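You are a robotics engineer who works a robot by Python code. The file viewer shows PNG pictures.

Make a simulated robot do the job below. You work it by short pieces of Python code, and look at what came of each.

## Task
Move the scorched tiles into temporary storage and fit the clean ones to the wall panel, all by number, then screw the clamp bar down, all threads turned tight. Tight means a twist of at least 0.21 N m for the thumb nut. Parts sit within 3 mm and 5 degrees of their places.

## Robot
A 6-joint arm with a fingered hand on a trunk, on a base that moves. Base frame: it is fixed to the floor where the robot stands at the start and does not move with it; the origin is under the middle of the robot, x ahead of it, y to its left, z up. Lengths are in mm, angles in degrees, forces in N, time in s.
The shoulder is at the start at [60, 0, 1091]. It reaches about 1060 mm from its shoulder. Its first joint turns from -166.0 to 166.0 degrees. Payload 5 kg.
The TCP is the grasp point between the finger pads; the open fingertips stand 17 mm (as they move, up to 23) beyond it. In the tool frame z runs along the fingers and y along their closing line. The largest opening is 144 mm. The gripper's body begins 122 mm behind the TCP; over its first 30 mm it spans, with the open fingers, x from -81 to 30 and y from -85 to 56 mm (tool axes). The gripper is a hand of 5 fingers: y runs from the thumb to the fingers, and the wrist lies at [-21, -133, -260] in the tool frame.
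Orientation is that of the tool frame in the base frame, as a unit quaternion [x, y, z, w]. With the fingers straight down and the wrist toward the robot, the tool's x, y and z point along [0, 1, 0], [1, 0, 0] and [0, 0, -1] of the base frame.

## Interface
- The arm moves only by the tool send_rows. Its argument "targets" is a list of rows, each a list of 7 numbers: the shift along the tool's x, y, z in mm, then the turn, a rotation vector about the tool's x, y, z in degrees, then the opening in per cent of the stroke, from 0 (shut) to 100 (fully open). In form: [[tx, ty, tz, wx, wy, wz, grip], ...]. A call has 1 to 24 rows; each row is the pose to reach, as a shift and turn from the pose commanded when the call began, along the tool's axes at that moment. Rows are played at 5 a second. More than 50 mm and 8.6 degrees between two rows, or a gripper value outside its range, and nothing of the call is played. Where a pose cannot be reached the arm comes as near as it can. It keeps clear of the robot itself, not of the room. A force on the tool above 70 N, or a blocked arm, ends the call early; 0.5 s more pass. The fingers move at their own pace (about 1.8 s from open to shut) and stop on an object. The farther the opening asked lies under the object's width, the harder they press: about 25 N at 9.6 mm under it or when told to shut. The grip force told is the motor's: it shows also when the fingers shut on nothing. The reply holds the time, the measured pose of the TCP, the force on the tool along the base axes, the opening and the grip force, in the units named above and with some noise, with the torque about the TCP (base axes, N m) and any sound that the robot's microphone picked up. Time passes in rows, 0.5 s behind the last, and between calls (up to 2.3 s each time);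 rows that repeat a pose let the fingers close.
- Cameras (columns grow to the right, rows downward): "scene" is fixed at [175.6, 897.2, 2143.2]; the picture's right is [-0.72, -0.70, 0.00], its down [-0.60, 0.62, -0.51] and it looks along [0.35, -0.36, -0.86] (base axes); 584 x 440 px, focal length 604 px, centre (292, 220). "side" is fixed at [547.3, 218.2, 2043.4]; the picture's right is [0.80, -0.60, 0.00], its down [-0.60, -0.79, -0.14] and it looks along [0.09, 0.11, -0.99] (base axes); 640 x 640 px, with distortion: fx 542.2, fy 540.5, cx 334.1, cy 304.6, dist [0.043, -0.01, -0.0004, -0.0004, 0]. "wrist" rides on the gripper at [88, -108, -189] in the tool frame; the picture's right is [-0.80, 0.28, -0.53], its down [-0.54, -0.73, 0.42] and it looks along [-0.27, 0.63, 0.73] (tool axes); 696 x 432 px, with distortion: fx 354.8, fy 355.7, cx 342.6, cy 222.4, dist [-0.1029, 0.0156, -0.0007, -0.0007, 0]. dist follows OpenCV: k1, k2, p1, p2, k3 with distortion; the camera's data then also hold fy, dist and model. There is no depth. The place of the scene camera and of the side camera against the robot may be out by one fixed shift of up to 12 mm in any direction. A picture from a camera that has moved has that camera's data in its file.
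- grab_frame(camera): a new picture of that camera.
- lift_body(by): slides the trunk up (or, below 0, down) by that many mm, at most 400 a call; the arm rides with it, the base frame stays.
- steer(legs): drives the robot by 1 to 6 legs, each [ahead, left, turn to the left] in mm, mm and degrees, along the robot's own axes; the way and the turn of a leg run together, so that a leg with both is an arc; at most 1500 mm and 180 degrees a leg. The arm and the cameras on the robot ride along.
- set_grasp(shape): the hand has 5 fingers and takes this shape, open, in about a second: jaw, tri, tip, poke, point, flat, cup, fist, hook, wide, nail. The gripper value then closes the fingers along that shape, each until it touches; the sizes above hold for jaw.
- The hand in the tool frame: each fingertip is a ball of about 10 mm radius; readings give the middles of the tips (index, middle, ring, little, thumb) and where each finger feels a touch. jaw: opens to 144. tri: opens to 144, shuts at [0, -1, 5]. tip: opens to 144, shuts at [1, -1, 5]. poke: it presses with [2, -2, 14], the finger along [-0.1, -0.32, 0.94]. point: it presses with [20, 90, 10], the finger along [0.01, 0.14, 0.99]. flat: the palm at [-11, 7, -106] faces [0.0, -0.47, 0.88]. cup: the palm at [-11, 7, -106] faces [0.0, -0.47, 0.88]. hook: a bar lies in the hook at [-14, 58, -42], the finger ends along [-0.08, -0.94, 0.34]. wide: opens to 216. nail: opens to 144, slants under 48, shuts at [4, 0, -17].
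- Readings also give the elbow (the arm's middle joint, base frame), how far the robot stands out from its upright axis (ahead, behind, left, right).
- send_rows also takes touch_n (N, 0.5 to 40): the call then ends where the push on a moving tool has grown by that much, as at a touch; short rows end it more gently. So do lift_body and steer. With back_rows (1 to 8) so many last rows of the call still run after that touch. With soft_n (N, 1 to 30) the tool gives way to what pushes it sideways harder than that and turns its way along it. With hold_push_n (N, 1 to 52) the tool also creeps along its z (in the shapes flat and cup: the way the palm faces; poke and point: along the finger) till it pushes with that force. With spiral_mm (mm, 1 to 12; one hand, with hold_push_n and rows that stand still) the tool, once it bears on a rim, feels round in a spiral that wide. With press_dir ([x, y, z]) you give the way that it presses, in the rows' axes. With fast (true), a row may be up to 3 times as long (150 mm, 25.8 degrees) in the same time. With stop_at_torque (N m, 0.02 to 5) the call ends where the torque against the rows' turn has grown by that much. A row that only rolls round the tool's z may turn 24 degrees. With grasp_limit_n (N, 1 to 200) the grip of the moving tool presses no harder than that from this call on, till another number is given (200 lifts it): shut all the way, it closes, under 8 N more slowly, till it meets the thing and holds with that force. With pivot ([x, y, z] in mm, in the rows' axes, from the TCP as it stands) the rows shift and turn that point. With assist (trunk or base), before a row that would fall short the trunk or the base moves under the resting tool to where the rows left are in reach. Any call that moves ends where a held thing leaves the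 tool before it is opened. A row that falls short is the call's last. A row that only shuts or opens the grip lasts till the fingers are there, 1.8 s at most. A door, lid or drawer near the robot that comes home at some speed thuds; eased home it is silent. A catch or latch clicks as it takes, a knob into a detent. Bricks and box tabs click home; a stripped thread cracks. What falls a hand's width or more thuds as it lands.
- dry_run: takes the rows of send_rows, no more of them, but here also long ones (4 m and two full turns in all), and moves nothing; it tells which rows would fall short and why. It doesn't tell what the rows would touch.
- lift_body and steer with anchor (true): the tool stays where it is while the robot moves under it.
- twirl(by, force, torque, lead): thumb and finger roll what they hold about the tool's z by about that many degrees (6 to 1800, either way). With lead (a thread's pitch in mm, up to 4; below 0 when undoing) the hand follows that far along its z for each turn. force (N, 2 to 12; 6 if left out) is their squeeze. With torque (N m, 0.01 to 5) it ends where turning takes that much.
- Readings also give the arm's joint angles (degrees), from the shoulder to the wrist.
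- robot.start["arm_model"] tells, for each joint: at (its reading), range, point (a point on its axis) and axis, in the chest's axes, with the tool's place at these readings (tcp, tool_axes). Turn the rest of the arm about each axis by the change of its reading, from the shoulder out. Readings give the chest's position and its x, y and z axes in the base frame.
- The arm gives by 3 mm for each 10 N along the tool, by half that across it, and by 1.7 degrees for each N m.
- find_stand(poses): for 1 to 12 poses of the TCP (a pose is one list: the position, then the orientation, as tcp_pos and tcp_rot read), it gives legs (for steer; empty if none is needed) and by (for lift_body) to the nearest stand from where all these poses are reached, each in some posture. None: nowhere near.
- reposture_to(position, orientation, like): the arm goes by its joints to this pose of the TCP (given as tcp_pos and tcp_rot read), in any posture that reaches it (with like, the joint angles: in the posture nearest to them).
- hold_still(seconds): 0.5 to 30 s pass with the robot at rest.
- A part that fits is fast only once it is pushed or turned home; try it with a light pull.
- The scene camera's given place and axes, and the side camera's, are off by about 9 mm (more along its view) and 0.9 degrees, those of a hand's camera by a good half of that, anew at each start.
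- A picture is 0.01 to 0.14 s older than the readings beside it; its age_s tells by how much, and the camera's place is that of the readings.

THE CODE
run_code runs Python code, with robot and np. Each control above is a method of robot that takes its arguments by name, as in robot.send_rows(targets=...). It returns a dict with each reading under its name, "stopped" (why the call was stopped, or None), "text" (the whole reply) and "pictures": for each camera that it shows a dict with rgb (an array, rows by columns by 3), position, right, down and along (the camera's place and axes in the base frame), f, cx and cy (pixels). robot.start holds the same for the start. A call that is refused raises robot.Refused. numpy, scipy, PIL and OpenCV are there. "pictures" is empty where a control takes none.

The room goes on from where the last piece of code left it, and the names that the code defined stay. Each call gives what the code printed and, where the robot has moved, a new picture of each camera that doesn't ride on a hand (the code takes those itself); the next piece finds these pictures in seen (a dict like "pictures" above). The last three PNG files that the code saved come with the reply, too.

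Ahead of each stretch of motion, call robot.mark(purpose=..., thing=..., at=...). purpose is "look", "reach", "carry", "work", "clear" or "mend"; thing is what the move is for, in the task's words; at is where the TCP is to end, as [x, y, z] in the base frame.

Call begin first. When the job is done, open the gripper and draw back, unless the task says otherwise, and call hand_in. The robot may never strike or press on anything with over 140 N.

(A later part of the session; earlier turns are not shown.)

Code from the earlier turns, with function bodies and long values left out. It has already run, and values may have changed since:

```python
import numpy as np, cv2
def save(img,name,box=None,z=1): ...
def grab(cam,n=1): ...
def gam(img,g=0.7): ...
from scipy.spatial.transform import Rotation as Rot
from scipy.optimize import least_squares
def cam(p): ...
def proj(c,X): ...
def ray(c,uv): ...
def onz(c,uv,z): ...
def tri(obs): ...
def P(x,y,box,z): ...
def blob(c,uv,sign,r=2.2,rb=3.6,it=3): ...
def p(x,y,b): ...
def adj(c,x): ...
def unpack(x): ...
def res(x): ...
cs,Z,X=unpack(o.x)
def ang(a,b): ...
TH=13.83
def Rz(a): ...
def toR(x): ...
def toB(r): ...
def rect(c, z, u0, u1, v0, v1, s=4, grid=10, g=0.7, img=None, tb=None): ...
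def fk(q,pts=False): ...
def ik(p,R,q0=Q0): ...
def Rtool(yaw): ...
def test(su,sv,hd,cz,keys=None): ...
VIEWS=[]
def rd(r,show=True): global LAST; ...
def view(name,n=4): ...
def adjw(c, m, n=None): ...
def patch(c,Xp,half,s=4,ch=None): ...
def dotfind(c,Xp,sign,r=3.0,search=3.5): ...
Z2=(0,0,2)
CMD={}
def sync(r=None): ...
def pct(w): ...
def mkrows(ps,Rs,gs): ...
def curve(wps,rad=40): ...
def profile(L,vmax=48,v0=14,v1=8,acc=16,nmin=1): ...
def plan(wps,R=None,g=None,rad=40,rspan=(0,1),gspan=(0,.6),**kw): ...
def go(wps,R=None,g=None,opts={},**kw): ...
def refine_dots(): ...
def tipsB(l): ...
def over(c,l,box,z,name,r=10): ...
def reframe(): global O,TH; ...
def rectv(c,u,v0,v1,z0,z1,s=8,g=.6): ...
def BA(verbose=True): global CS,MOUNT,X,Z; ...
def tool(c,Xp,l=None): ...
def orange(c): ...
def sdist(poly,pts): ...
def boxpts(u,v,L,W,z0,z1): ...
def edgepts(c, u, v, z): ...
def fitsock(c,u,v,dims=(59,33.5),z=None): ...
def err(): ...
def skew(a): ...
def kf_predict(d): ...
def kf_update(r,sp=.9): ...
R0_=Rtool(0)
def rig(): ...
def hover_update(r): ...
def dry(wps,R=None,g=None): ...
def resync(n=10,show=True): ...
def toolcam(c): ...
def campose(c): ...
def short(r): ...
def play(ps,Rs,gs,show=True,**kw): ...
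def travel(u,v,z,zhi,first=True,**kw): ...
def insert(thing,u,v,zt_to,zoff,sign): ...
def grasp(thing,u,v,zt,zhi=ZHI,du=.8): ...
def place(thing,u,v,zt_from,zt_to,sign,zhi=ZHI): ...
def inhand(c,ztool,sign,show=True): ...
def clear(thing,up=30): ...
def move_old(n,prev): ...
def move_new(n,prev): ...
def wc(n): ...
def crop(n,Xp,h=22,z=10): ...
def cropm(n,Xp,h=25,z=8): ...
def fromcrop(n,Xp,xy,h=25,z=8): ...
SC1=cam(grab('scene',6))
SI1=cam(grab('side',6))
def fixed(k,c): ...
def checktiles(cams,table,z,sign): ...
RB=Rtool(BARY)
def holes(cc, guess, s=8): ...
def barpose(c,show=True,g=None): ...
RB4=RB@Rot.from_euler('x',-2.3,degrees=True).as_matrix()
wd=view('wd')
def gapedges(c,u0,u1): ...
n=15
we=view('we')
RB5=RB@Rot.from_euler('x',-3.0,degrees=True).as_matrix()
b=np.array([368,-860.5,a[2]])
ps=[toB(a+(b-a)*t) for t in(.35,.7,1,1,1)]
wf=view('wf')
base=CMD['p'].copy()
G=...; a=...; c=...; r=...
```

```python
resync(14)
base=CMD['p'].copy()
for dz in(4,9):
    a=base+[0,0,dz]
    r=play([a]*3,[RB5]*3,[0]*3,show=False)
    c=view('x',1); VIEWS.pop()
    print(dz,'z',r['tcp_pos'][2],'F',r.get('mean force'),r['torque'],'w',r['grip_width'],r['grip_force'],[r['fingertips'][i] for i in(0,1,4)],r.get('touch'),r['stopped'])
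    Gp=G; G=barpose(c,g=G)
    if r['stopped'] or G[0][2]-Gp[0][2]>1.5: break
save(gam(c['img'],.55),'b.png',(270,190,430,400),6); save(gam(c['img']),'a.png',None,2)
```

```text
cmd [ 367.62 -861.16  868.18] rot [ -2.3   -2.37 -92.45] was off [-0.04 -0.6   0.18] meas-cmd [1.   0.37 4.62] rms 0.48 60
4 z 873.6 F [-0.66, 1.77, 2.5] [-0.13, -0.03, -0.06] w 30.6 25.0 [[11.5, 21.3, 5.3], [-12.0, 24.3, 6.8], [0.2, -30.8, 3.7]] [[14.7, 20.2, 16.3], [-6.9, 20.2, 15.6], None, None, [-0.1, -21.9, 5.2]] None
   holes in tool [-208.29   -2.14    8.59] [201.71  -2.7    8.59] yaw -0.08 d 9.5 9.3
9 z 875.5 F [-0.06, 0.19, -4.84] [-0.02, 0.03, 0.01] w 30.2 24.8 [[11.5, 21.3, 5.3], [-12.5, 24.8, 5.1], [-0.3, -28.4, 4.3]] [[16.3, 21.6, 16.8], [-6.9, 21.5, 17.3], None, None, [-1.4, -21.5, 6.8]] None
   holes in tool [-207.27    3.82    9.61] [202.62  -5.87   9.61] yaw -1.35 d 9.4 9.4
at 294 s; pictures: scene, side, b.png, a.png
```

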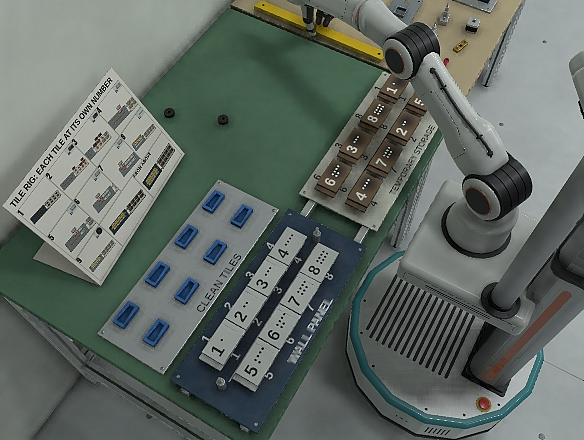

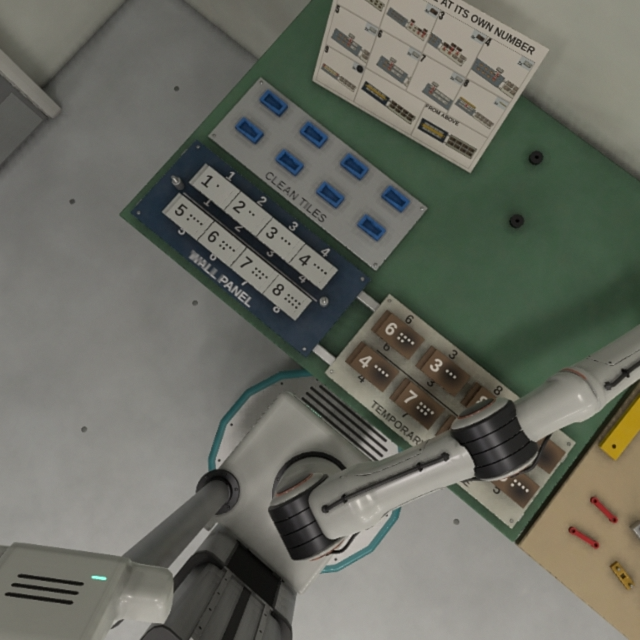

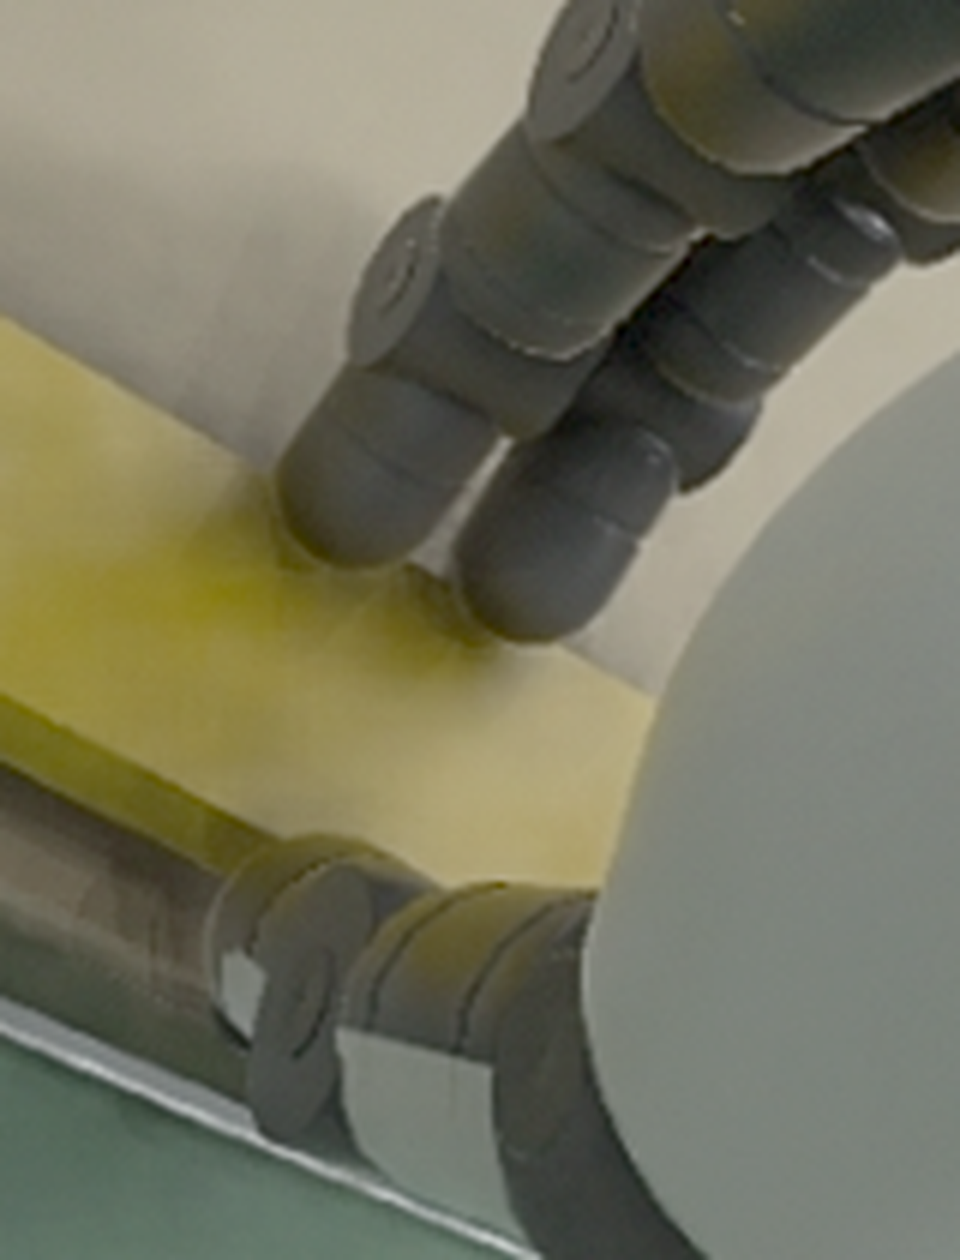

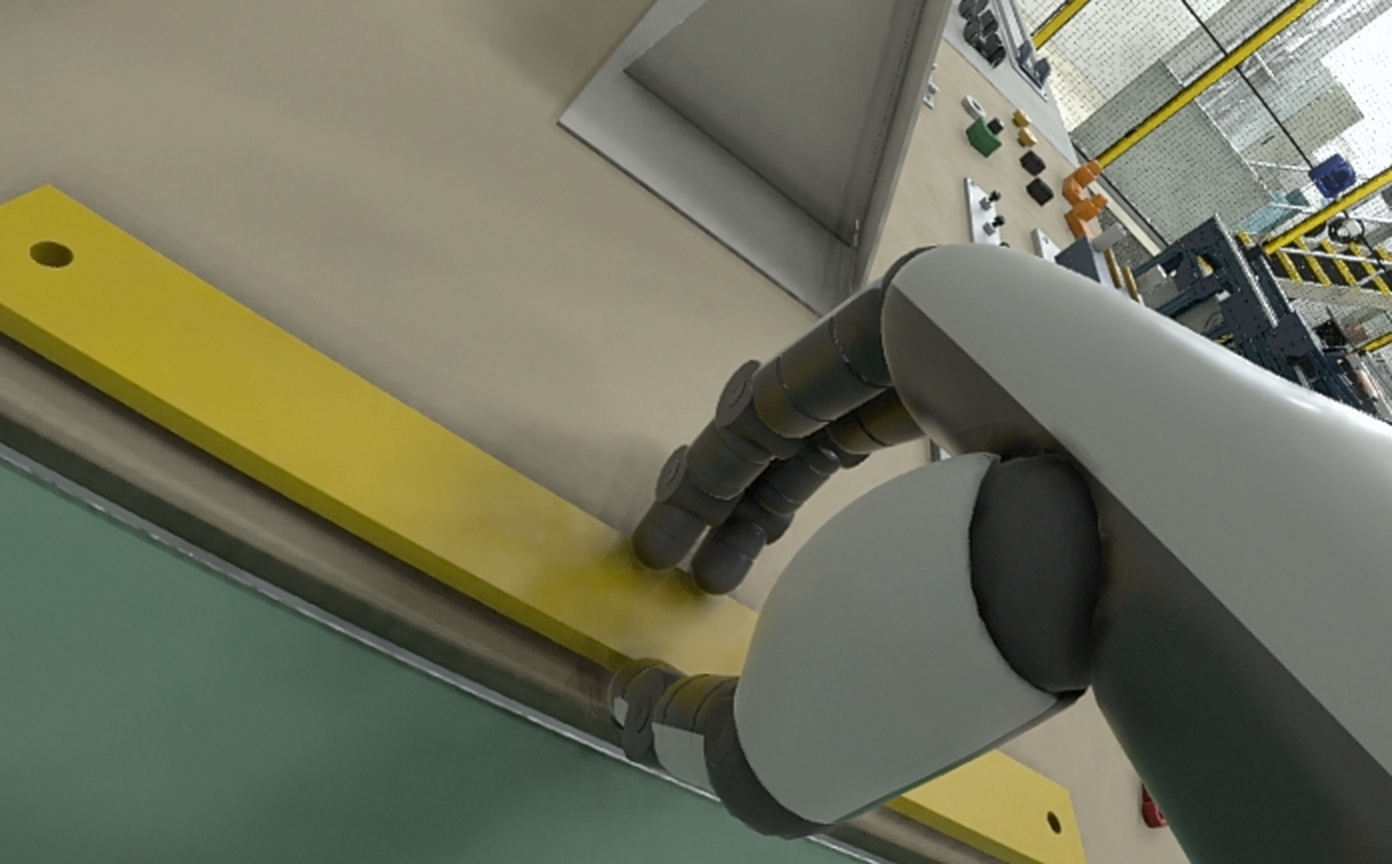

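```python
robot.mark(purpose='mend',thing='clamp bar',at=toB([318,-752,890]).tolist())
RP=Rtool(-91.2)@Rot.from_euler('y',-3.5,degrees=True).as_matrix()@Rot.from_euler('x',-3.0,degrees=True).as_matrix()
print((RP@[205,0,0])[2])
a=rig(); ps,Rs,gs=plan([toB([a[0],a[1]+3,897.5]),toB([345,-790,897.5]),toB([318,-752,897.5])],RP,rad=[(10,20),(20,20)],rspan=(0,.17),vmax=11,v0=2,v1=3,acc=2); print(len(ps))
r=play(ps,Rs,[0]*len(ps)); print(r['text'])
wg=view('wg',2); save(gam(wg['img']),'a.png',None,2); G=barpose(wg,g=G)
```

```text
-12.514950604645657
17
t 297.5 stop None rig [ 319.08 -751.54  897.1 ] rot [ -4.99   0.79 -91.02] F [-0.61  0.46 -5.1 ] M [-0.03 -0.03  0.04] w 30.7 gf 25.1
      meas-cmd [ 1.08  0.46 -0.4 ]
clock: 297.5
tcp_pos: [1059.3, -101.0, 897.1]
tcp_rot: [0.993, 0.112, -0.029, 0.027]
contact_force: [-0.7, 0.3, -5.1]
torque: [-0.02, -0.04, 0.04]
grip_width: 30.7
grip_force: 25.1
shape: tri
fingertips: [[11.5, 21.3, 5.3], [-12.5, 24.8, 5.1], [-34.6, -5.5, -92.8], [-52.1, -8.5, -100.4], [0.5, -29.0, 3.7]]
touch: [[16.9, 21.5, 16.2], [-6.5, 21.1, 16.6], -, -, [0.2, -20.7, 5.9]]
joint angles: [14.6, 40.4, 0.0, 73.4, -66.0, 78.2, 71.5]
elbow: [627.6, 44.7, 1283.4]
joints allow a turn about the tool's z of: [40.0, -60.0]
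trunk travel left (down, up): [-448.0, 142.0]
robot x, y, heading: [312.2, 31.0, 13.9]
stands out: [814.0, 319.0, 319.0, 388.0]
chest position: [311.8, 33.0, 1039.3]
chest axes: [[0.9704, 0.2417, -0.0018], [-0.2417, 0.9704, 0.0003], [0.0018, 0.0001, 1.0]]
   holes in tool [-204.88   -2.57   10.61] [205.11   0.27  10.61] yaw 0.4 d 9.4 9.6
at 298 s; pictures: scene, side, a.png
```

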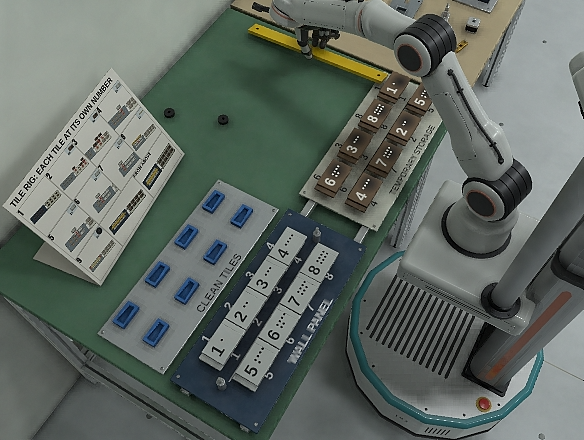

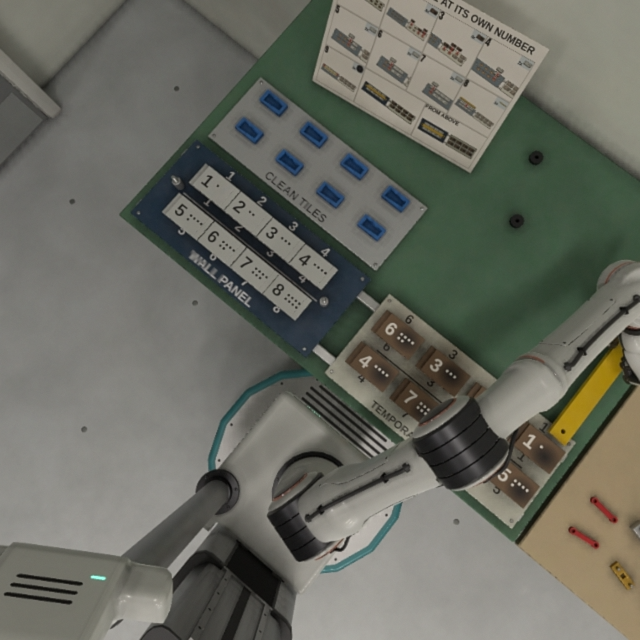

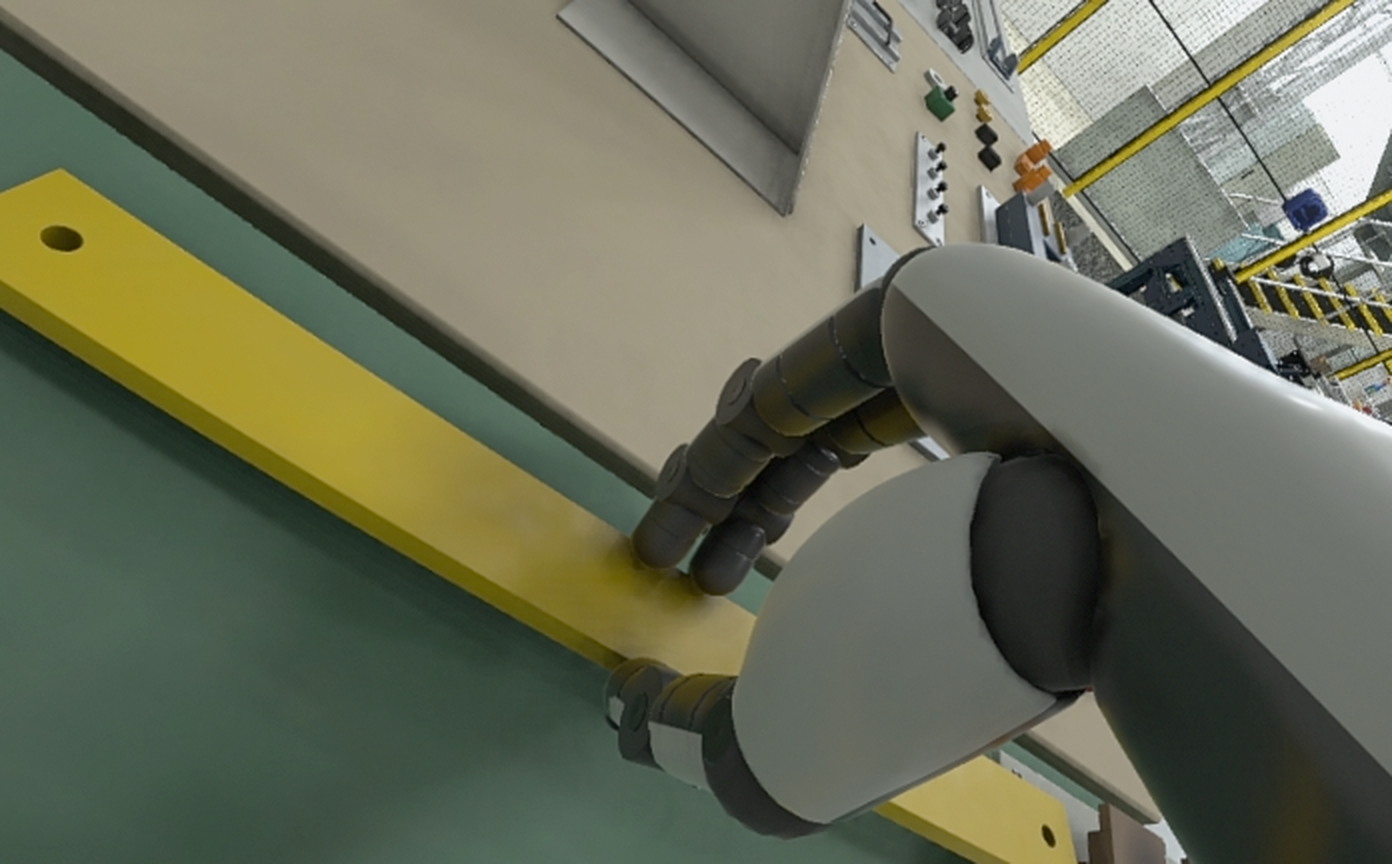

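```python
a=CMD['p'].copy()
r=play([a-[0,0,z] for z in(2,4,6,8,10,12)],[RP]*6,[0]*6,touch_n=4); print(r['text'])
a=CMD['p'].copy()
r=play([a-[0,0,1],a-[0,0,2],a-[0,0,2]],[RP]*3,[pct(40),pct(56),pct(56)]); print(r['text'])
wh=view('wh',3); save(gam(wh['img']),'a.png',None,2)
save(gam(grab('side',3)['rgb']),'b.png',(510,370,620,480),8)
```

```text
t 298.9 stop None rig [ 317.14 -751.47  887.3 ] rot [ -5.07   0.89 -90.9 ] F [-0.    0.41 -3.6 ] M [-0.06 -0.02  0.04] w 31.0 gf 25.1
      meas-cmd [-0.86  0.53  1.8 ]
clock: 298.9
tcp_pos: [1057.4, -101.4, 887.3]
tcp_rot: [0.993, 0.113, -0.03, 0.027]
contact_force: [-0.1, 0.4, -3.6]
torque: [-0.05, -0.03, 0.04]
grip_width: 31.0
grip_force: 25.1
shape: tri
fingertips: [[11.5, 21.3, 5.3], [-12.5, 24.8, 5.1], [-34.6, -5.5, -92.8], [-52.1, -8.5, -100.4], [1.6, -28.4, 4.0]]
touch: [[17.1, 20.9, 16.3], [-6.4, 20.7, 17.0], -, -, [0.8, -21.7, 6.4]]
joint angles: [14.6, 41.0, 0.0, 73.8, -66.0, 77.3, 72.6]
elbow: [629.5, 42.6, 1280.4]
joints allow a turn about the tool's z of: [40.0, -60.0]
trunk travel left (down, up): [-448.0, 142.0]
robot x, y, heading: [312.2, 31.0, 13.9]
stands out: [814.0, 319.0, 319.0, 388.0]
chest position: [311.8, 32.9, 1039.4]
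chest axes: [[0.9704, 0.2417, -0.0017], [-0.2417, 0.9704, 0.0003], [0.0017, 0.0001, 1.0]]
t 300.0 stop None rig [ 318.76 -750.74  883.1 ] rot [ -5.19   0.63 -90.9 ] F [-0.36 -1.46  1.1 ] M [0.01 0.01 0.01] w 53.1 gf 0.2
      meas-cmd [ 0.76  1.26 -0.4 ]
clock: 300.0
tcp_pos: [1058.8, -100.3, 883.1]
tcp_rot: [0.993, 0.113, -0.029, 0.029]
contact_force: [0.0, -1.5, 1.1]
torque: [0.01, 0.01, 0.01]
grip_width: 53.1
grip_force: 0.2
shape: tri
fingertips: [[11.3, 38.6, 5.4], [-11.9, 37.2, 6.2], [-35.0, -8.9, -87.2], [-52.0, -10.7, -96.2], [0.0, -39.7, 3.6]]
joint angles: [14.6, 41.3, 0.0, 74.0, -66.1, 77.0, 73.1]
elbow: [630.5, 44.6, 1278.2]
joints allow a turn about the tool's z of: [40.0, -60.0]
trunk travel left (down, up): [-448.0, 142.0]
robot x, y, heading: [312.2, 31.0, 13.9]
stands out: [814.0, 319.0, 319.0, 397.0]
chest position: [311.7, 33.0, 1039.2]
chest axes: [[0.9703, 0.2417, -0.0016], [-0.2417, 0.9703, 0.0003], [0.0016, 0.0001, 1.0]]
at 300 s; pictures: scene, side, a.png, b.png
```

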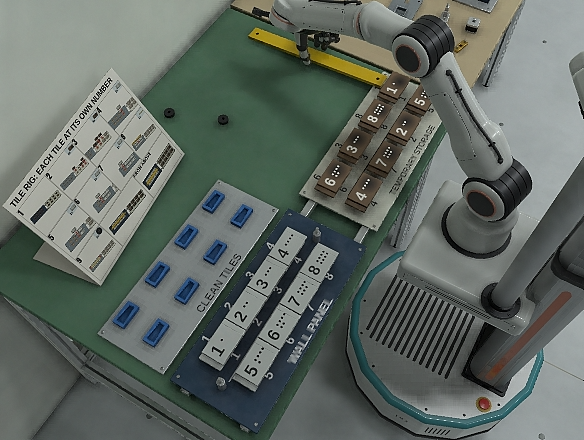

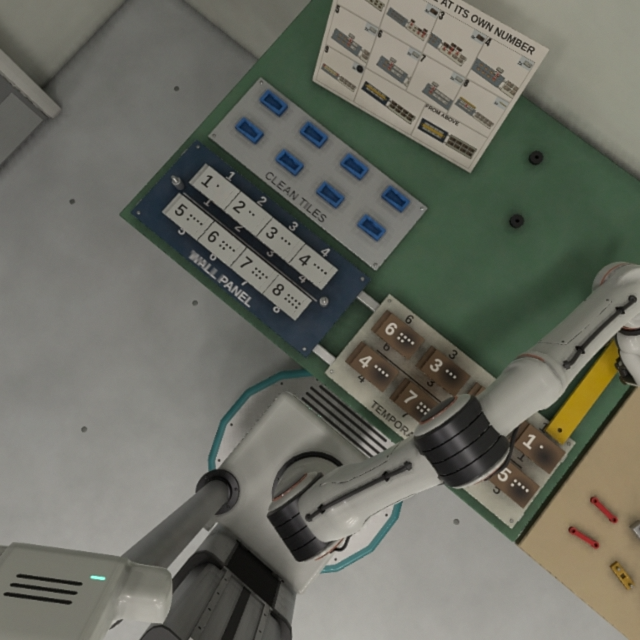

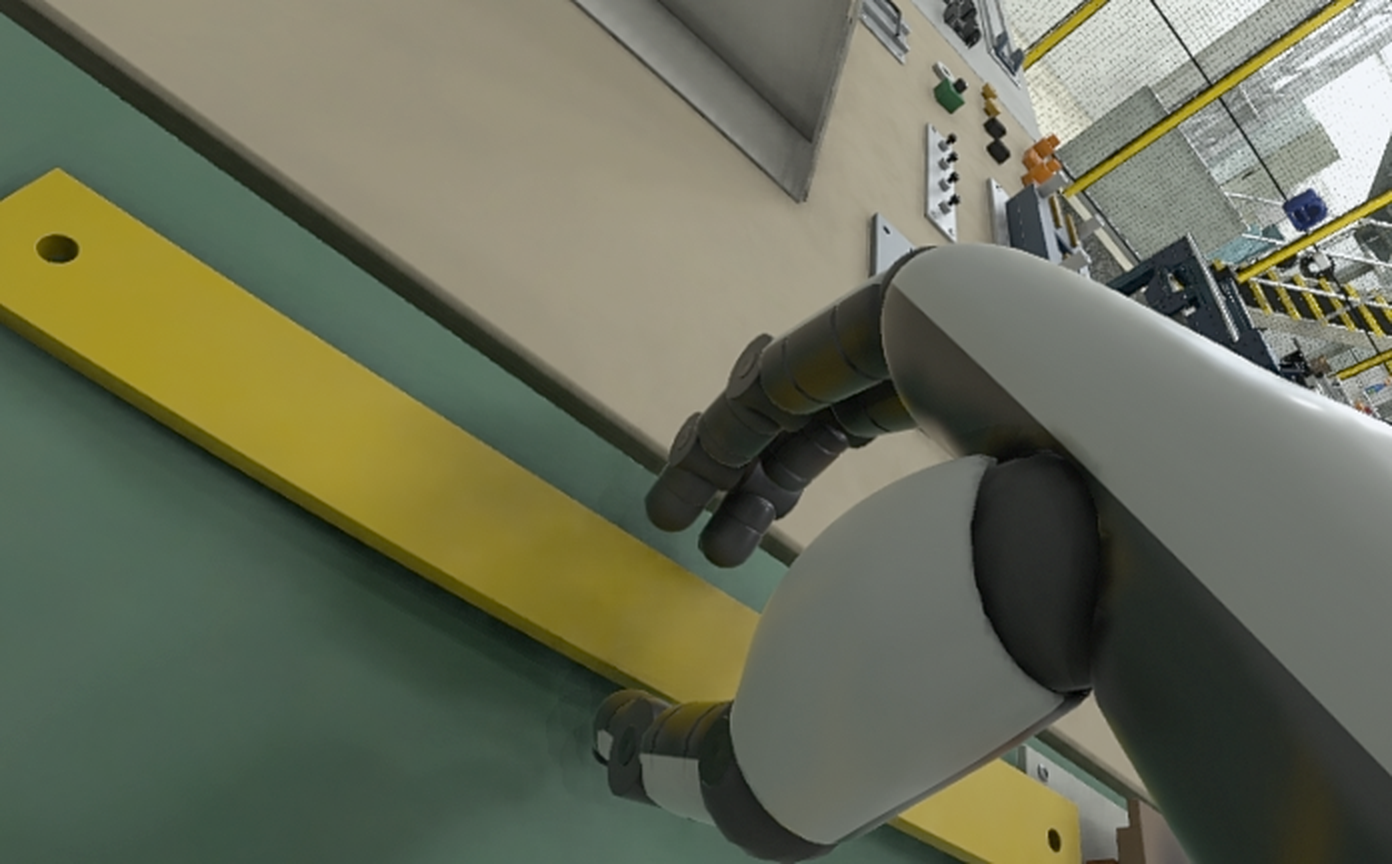

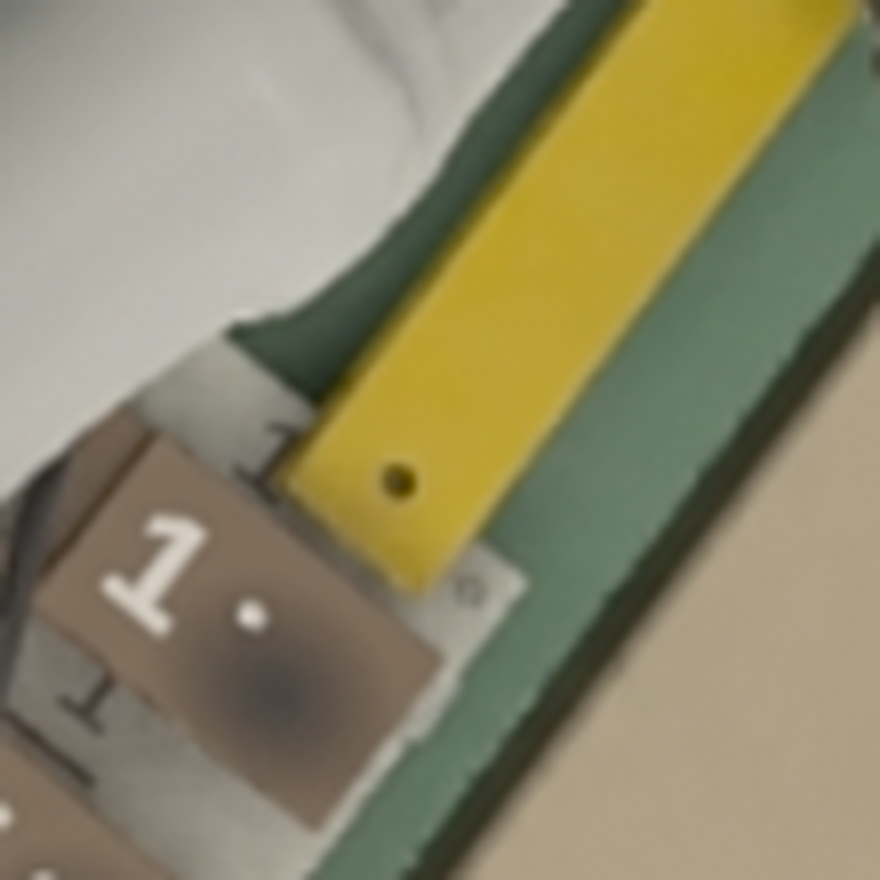

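```python
cc=toolcam(wh); G=barpose(wh,g=(onz(cc,p(1054,840,Z2),9),onz(cc,p(57,248,Z2),9)))
yaw=np.degrees(np.arctan2(G[1][1]-G[0][1],410))
mid=(G[0]+G[1])/2+[0,2.0,1.15]
RG_=Rtool(-91.2)@Rot.from_euler('y',-3.5,degrees=True).as_matrix()@Rot.from_euler('z',yaw,degrees=True).as_matrix()
tg=CMD['p']+RP@mid-RG_@np.array([0,0,0.]); print(toR(tg))
a=CMD['p'].copy()
r=play([a+(tg-a)*t for t in(.4,.8,1)],[RG_]*3,[pct(56)]*3,touch_n=6)
assert not r['stopped']
r=play([tg]*3,[RG_]*3,[pct(28)]*3); print(r['text'])
wi=view('wi',3); G=barpose(wi,g=(np.array([-205,-2,-1.]),np.array([205,-2,-1.]))); save(gam(wi['img'],.55),'b.png',(270,190,430,400),6)
```

```text
holes in tool [-207.31   -3.63    9.35] [202.69  -3.59   9.35] yaw 0.01 d 10.1 10.0
[ 315.07 -750.88  873.09]
t 300.9 stop None rig [ 315.22 -750.47  873.7 ] rot [ -2.74   2.88 -91.26] F [-0.8   0.51 -0.7 ] M [ 0.03 -0.01  0.02] w 57.5 gf 0.1
      meas-cmd [0.14 0.4  0.61]
t 302.6 stop None rig [ 315.12 -750.86  872.9 ] rot [ -2.74   2.88 -91.15] F [-0.29 -0.34  1.  ] M [ 0.03 -0.01  0.05] w 38.4 gf 25.1
      meas-cmd [ 0.05  0.02 -0.19]
clock: 302.6
tcp_pos: [1055.3, -101.3, 872.9]
tcp_rot: [0.993, 0.111, -0.031, 0.003]
contact_force: [-0.2, -0.4, 1.0]
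mean force: [-0.06, -0.47, 0.36]
torque: [0.03, 0.0, 0.05]
grip_width: 38.4
grip_force: 25.1
shape: tri
fingertips: [[12.3, 28.2, 4.9], [-13.1, 28.4, 4.4], [-36.2, -7.7, -91.2], [-51.7, -7.6, -97.6], [0.0, -30.8, 3.6]]
touch: [[12.1, 20.4, 4.9], [-13.4, 21.2, 5.0], -, -, [0.4, -22.8, 4.5]]
joint angles: [15.7, 41.6, 0.0, 74.0, -62.6, 75.4, 71.9]
elbow: [633.9, 40.0, 1279.5]
joints allow a turn about the tool's z of: [40.0, -60.0]
trunk travel left (down, up): [-448.0, 142.0]
robot x, y, heading: [312.2, 31.0, 13.9]
stands out: [811.0, 319.0, 319.0, 392.0]
chest position: [312.8, 32.3, 1039.4]
chest axes: [[0.9704, 0.2417, -0.0015], [-0.2417, 0.9704, 0.0003], [0.0015, 0.0001, 1.0]]
   holes in tool [-206.4    -2.38   -1.65] [203.59  -4.1   -1.65] yaw -0.24 d 10.3 10.0
at 303 s; pictures: scene, side, b.png
```

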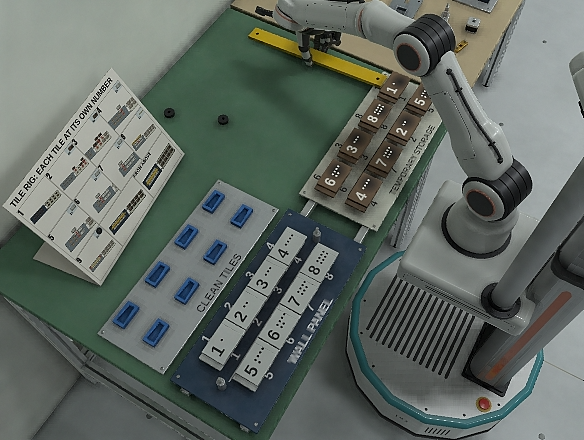

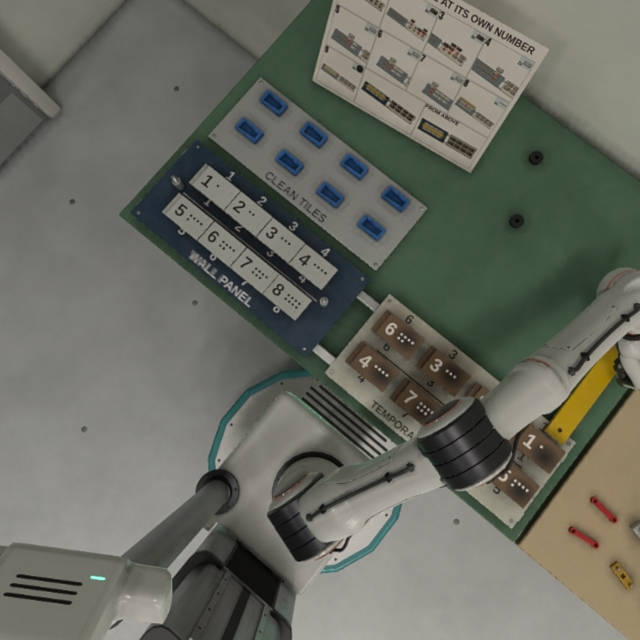

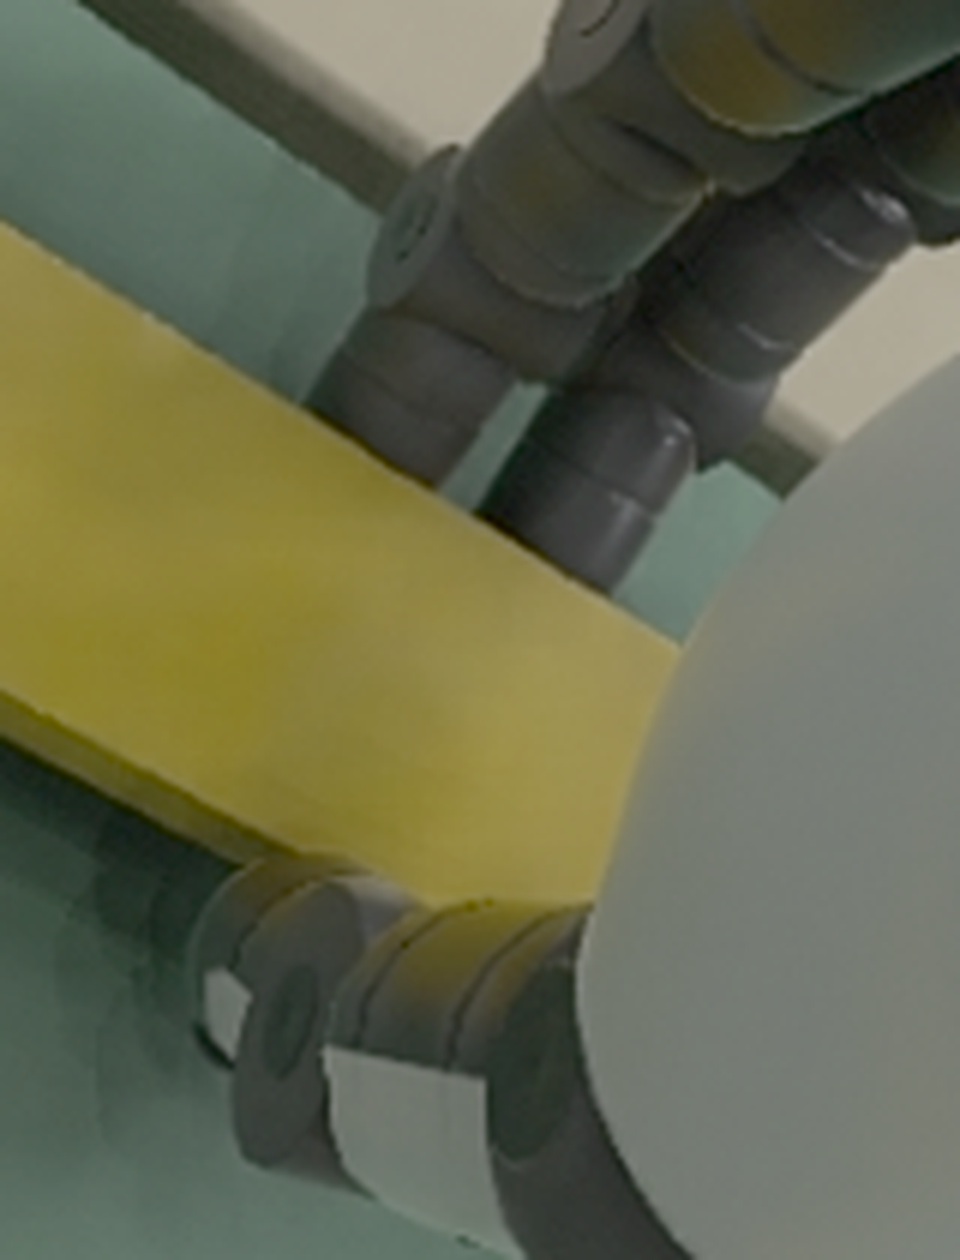

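```python
GB=pct(28); CMD['g']=GB
robot.mark(purpose='carry',thing='clamp bar',at=toB([7,1,927]).tolist())
a=rig(); RL=Rtool(-91.2)
r=go([toB([a[0]+8,a[1],925])],RL,rspan=(.3,1),vmax=14,v0=3,acc=4,v1=8); print(r.get('touch'))
c=view('x',2); VIEWS.pop(); Gp=G; G=barpose(c,g=G)
assert abs(G[0][2]-Gp[0][2])<2 and r['contact_force'][2]<-3.5
resync(14)
wps=[toB([320,-740,975]),toB([20,-35,975]),toB([8,1,950])]
ps,Rs,gs=plan(wps,R0_,rad=[(45,100),(100,35)],rspan=(.06,.93),vmax=44,v0=8,acc=8,v1=4); print(len(ps))
if len(ps)>24: ps,Rs,gs=plan(wps,R0_,rad=[(45,100),(100,35)],rspan=(.06,.93),vmax=49,v0=10,acc=10,v1=5); print(len(ps))
dr=robot.dry_run(targets=mkrows(ps,Rs,gs)); assert 'every row is in reach' in dr,dr['text']
r=play(ps,Rs,gs); print(r['text'])
wj=view('wj',3); G=barpose(wj,g=G); save(gam(wj['img']),'a.png',None,2)
```

```text
t 304.3 stop None rig [ 323.12 -750.17  926.7 ] rot [  0.12   0.26 -91.31] F [-0.24  0.27 -5.1 ] M [-0.03 -0.01  0.  ] w 38.3 gf 25.0
      meas-cmd [0.05 0.71 1.7 ]
[[12.2, 22.0, 5.0], [-13.2, 21.1, 6.5], None, None, [-0.2, -22.6, 4.2]]
   holes in tool [-204.79   -6.61   -0.63] [205.15   0.53  -0.63] yaw 1.0 d 10.1 10.1
   cmd [ 323.22 -750.43  925.04] rot [ -0.    -0.01 -91.21] was off [0.14 0.45 0.04] meas-cmd [-0.09  0.26  1.66] rms 0.42 65
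25
23
t 310.0 stop None rig [  8.16   2.06 949.9 ] rot [-0.09 -0.07 -0.13] F [ 0.32  0.02 -5.5 ] M [0.03 0.   0.01] w 38.1 gf 24.9
      meas-cmd [ 0.16  1.06 -0.1 ]
clock: 310.0
tcp_pos: [576.0, 555.5, 949.9]
tcp_rot: [0.617, 0.787, 0.0, 0.001]
contact_force: [0.3, 0.1, -5.5]
torque: [0.03, 0.01, 0.01]
grip_width: 38.1
grip_force: 24.9
shape: tri
fingertips: [[12.3, 28.2, 4.9], [-13.5, 27.4, 5.7], [-35.8, -5.2, -93.4], [-51.8, -6.8, -99.8], [-1.0, -31.1, 4.6]]
touch: [[12.0, 21.3, 4.8], [-12.7, 21.3, 6.4], -, -, [-1.2, -23.5, 4.3]]
joint angles: [-65.8, 7.8, 0.0, 112.5, -60.7, 60.9, 75.2]
elbow: [384.5, 131.8, 1384.3]
joints allow a turn about the tool's z of: [170.0, -40.0]
trunk travel left (down, up): [-448.0, 142.0]
robot x, y, heading: [312.2, 31.0, 13.9]
stands out: [466.0, 319.0, 548.0, 319.0]
chest position: [309.8, 36.0, 1037.5]
chest axes: [[0.9704, 0.2417, -0.0004], [-0.2417, 0.9703, -0.0017], [0.0, 0.0017, 1.0]]
   holes in tool [-204.79   -2.47   -0.19] [205.21  -3.71  -0.19] yaw -0.17 d 10.1 10.1
at 310 s; pictures: scene, side, a.png
```

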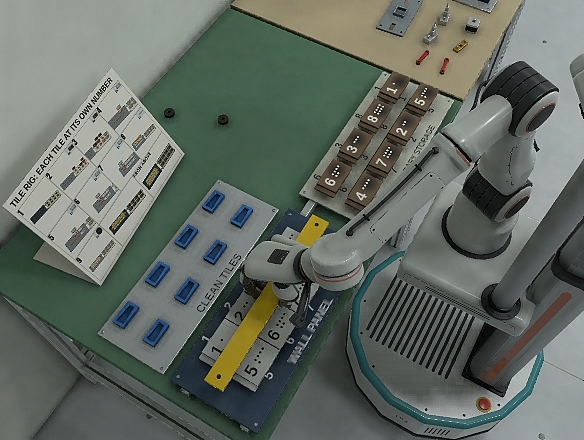

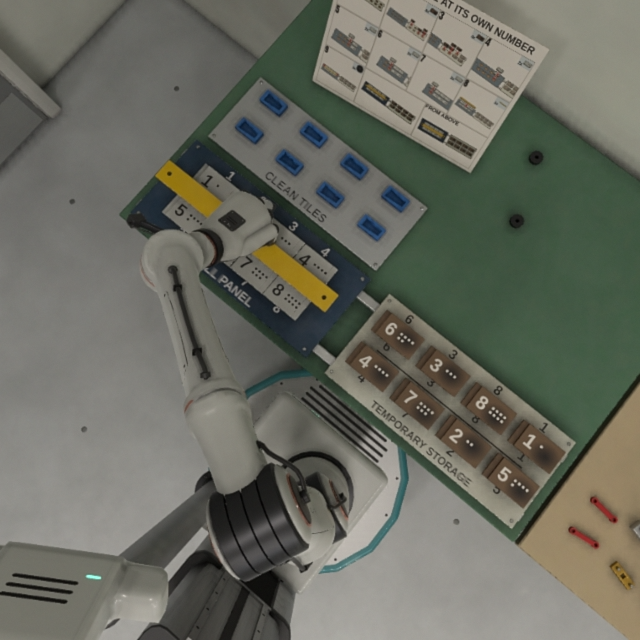

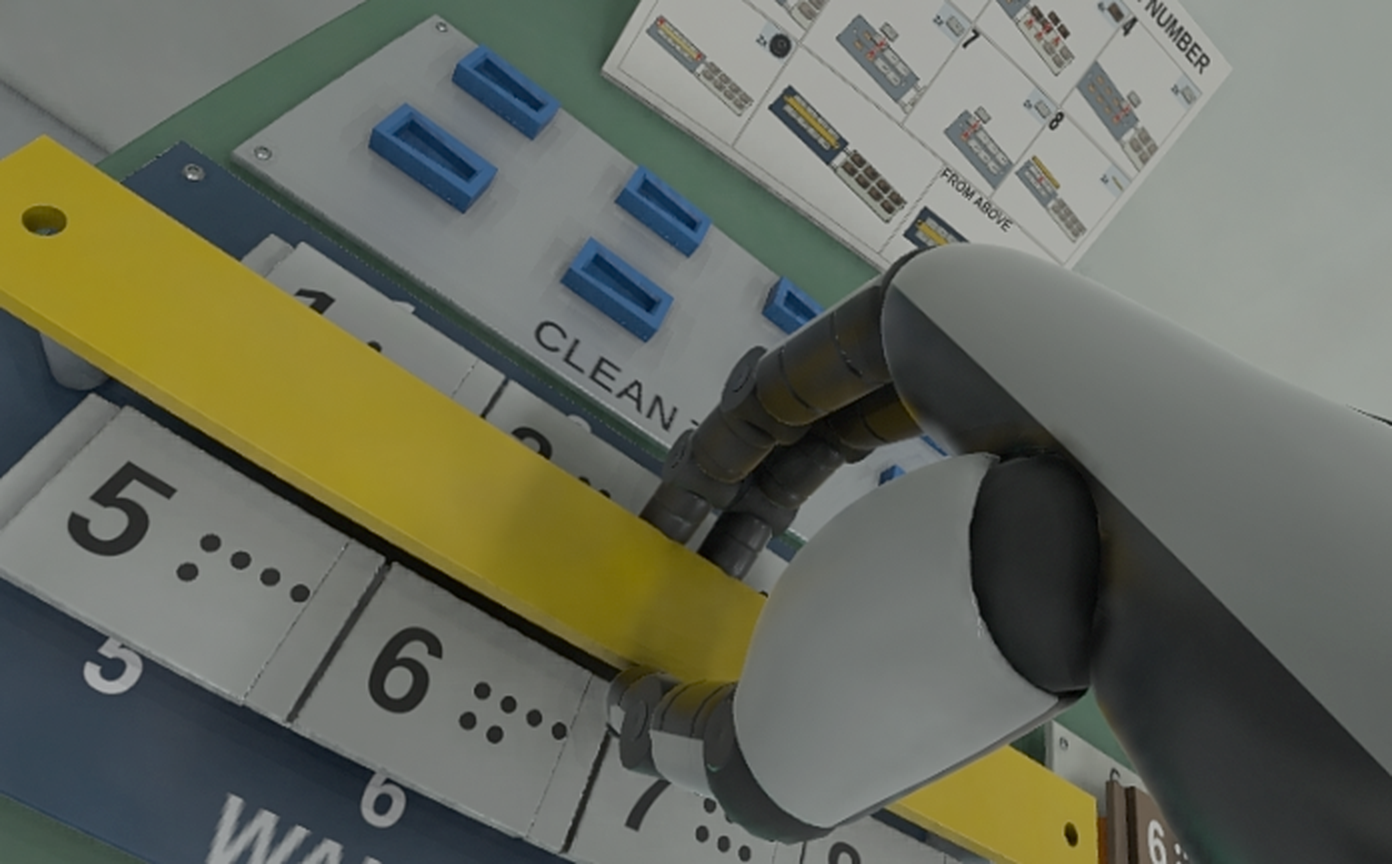

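```python
def pnp(c,names,show=True):
    # refine this wrist view on fixed screws
    c0=adjw(c,MOUNT); obs=[]
    for n,uv in names: obs.append((X[n],np.array(uv)))
    def f(x):
        cc=adjw(c,MOUNT,x); return np.r_[np.concatenate([(proj(cc,a)-b)/.35 for a,b in obs]),x[:3]/.5,x[3:]/.1]
    o=least_squares(f,np.zeros(6)); 
    if show: print('   pnp',o.x,o.fun[:-6]*.35)
    return adjw(c,MOUNT,o.x)
def holeobs(cc,Xg):
    q,d=holes(cc,Xg); return proj(cc,q)
def holes3d(cw,n=6):
    s1=fixed('sc',cam(grab('scene',n))); s2=fixed('si',cam(grab('side',n))); pc,Rm=campose(cw); out=[]
    ct=toolcam(cw); cww=adjw(cw,MOUNT)
    for g in G:
        Xg=pc+Rm@g
        for it in range(2):
            ob=[(s1,holeobs(s1,Xg)),(s2,holeobs(s2,Xg)),(cww,proj(ct,g))]
            Xg,e=tri(ob)
        Xf,ef=tri(ob[:2])
        print('   all',toR(Xg),e,'fixed',toR(Xf),'on z:',[toR(onz(c_,uv,Xg[2]))[:2] for c_,uv in ob]); out.append(toR(Xg))
    return out,s1,s2
H3,s1,s2=holes3d(wj)
cc=adjw(wj,MOUNT)
for n,a in[('pTL',(193,173)),('cBL',(263,153)),('sTL',(1063,744))]: print(n,toR(onz(cc,p(*a,Z2),X[n][2]))-toR(X[n]))
save(np.vstack([np.hstack([rect(c_,950,-25,35,v0,v0+60,8) for v0 in(175,-235)]) for c_ in(s2,s1)]),'a.png')
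save(np.vstack([np.hstack([rect(c_,932,-15,25,v0,v0+40,12) for v0 in(185,-225)]) for c_ in(fixed('si',SI1),fixed('sc',SC1))]),'b.png')
```

```text
all [   6.07 -204.49  949.62] [array([ 0.3, -0. ]), array([-0.2,  0.2]), array([-0.3, -1.5])] fixed [   6.77 -204.41  948.9 ] on z: [array([   6.72, -204.  ]), array([   6.55, -204.53]), array([   4.94, -204.92])]
   all [  3.46 205.75 951.98] [array([0. , 0.1]), array([-0.1,  0. ]), array([ 1. , -0.1])] fixed [  3.65 205.6  951.93] on z: [array([  3.6 , 205.61]), array([  3.68, 205.59]), array([  3.09, 206.02])]
pTL [-0.68  0.4   0.  ]
cBL [-0.23  0.06  0.  ]
sTL [-2.28 -0.61  0.  ]
at 310 s; pictures: a.png, b.png
```

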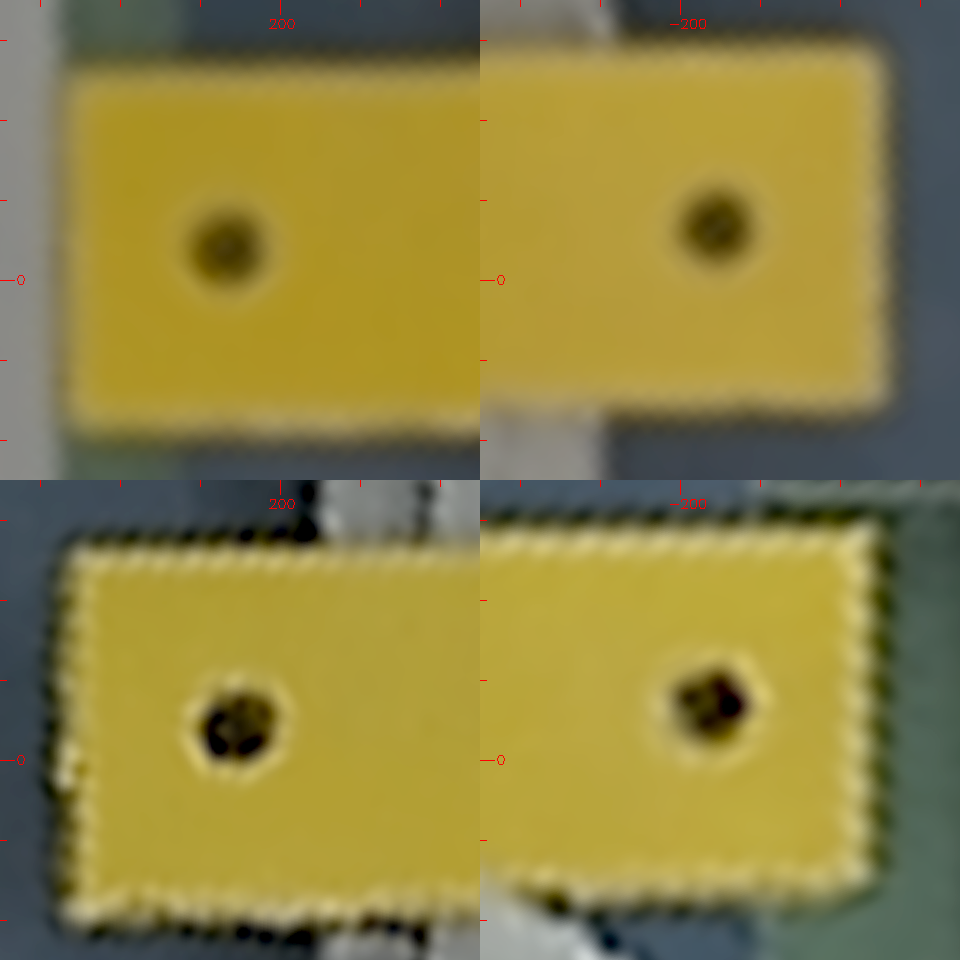

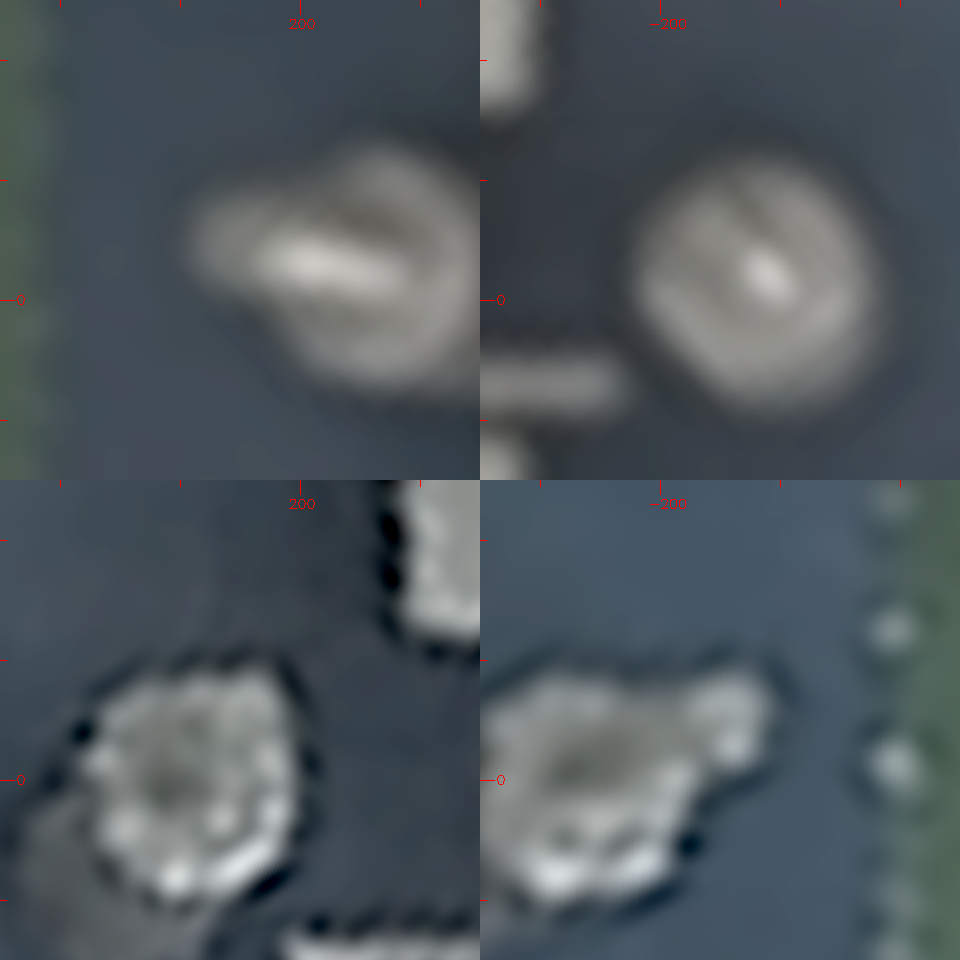

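```python
def fixstep(H,dz):
    r_,l_=H; du=5-(r_[0]+l_[0])/2; dv=-(r_[1]+l_[1])/2; th=np.degrees((l_[0]-r_[0])/410)
    print('   corr',du,dv,th); return CMD['p']+Rz(TH)@np.array([du,dv,dz]),Rz(th)@CMD['R']
def holesfix(cw,n=6):
    s1=fixed('sc',cam(grab('scene',n))); s2=fixed('si',cam(grab('side',n))); pc,Rm=campose(cw); out=[]
    for g in G:
        Xg=pc+Rm@g
        for it in range(3): Xg,e=tri([(s1,holeobs(s1,Xg)),(s2,holeobs(s2,Xg))])
        out.append(toR(Xg))
    print('   holes',out); return out,s1,s2
tg,Rn=fixstep([np.array([6.7,-204.4]),np.array([3.65,205.6])],-4.5); a=CMD['p'].copy()
r=play([(a+tg)/2,tg],[Rn]*2,[GB]*2)
wk=view('wk',3); G=barpose(wk,g=G); H,s1,s2=holesfix(wk)
save(gam(wk['img']),'a.png',(0,70,70,150),10)
```

```text
corr -0.17499999999999982 -0.5999999999999943 -0.4262247012558563
t 310.9 stop None rig [  8.02  -0.17 945.2 ] rot [-0.16  0.02 -0.54] F [ 0.61 -0.05 -4.5 ] M [0.01 0.03 0.01] w 36.7 gf 24.8
      meas-cmd [ 0.19 -0.57 -0.3 ]
   holes in tool [-201.23   -3.18    1.55] [208.76  -1.11   1.55] yaw 0.29 d 9.8 10.5
   holes [array([   5.89, -205.88,  940.51]), array([  5.5 , 204.22, 950.37])]
at 311 s; pictures: scene, side, a.png
```

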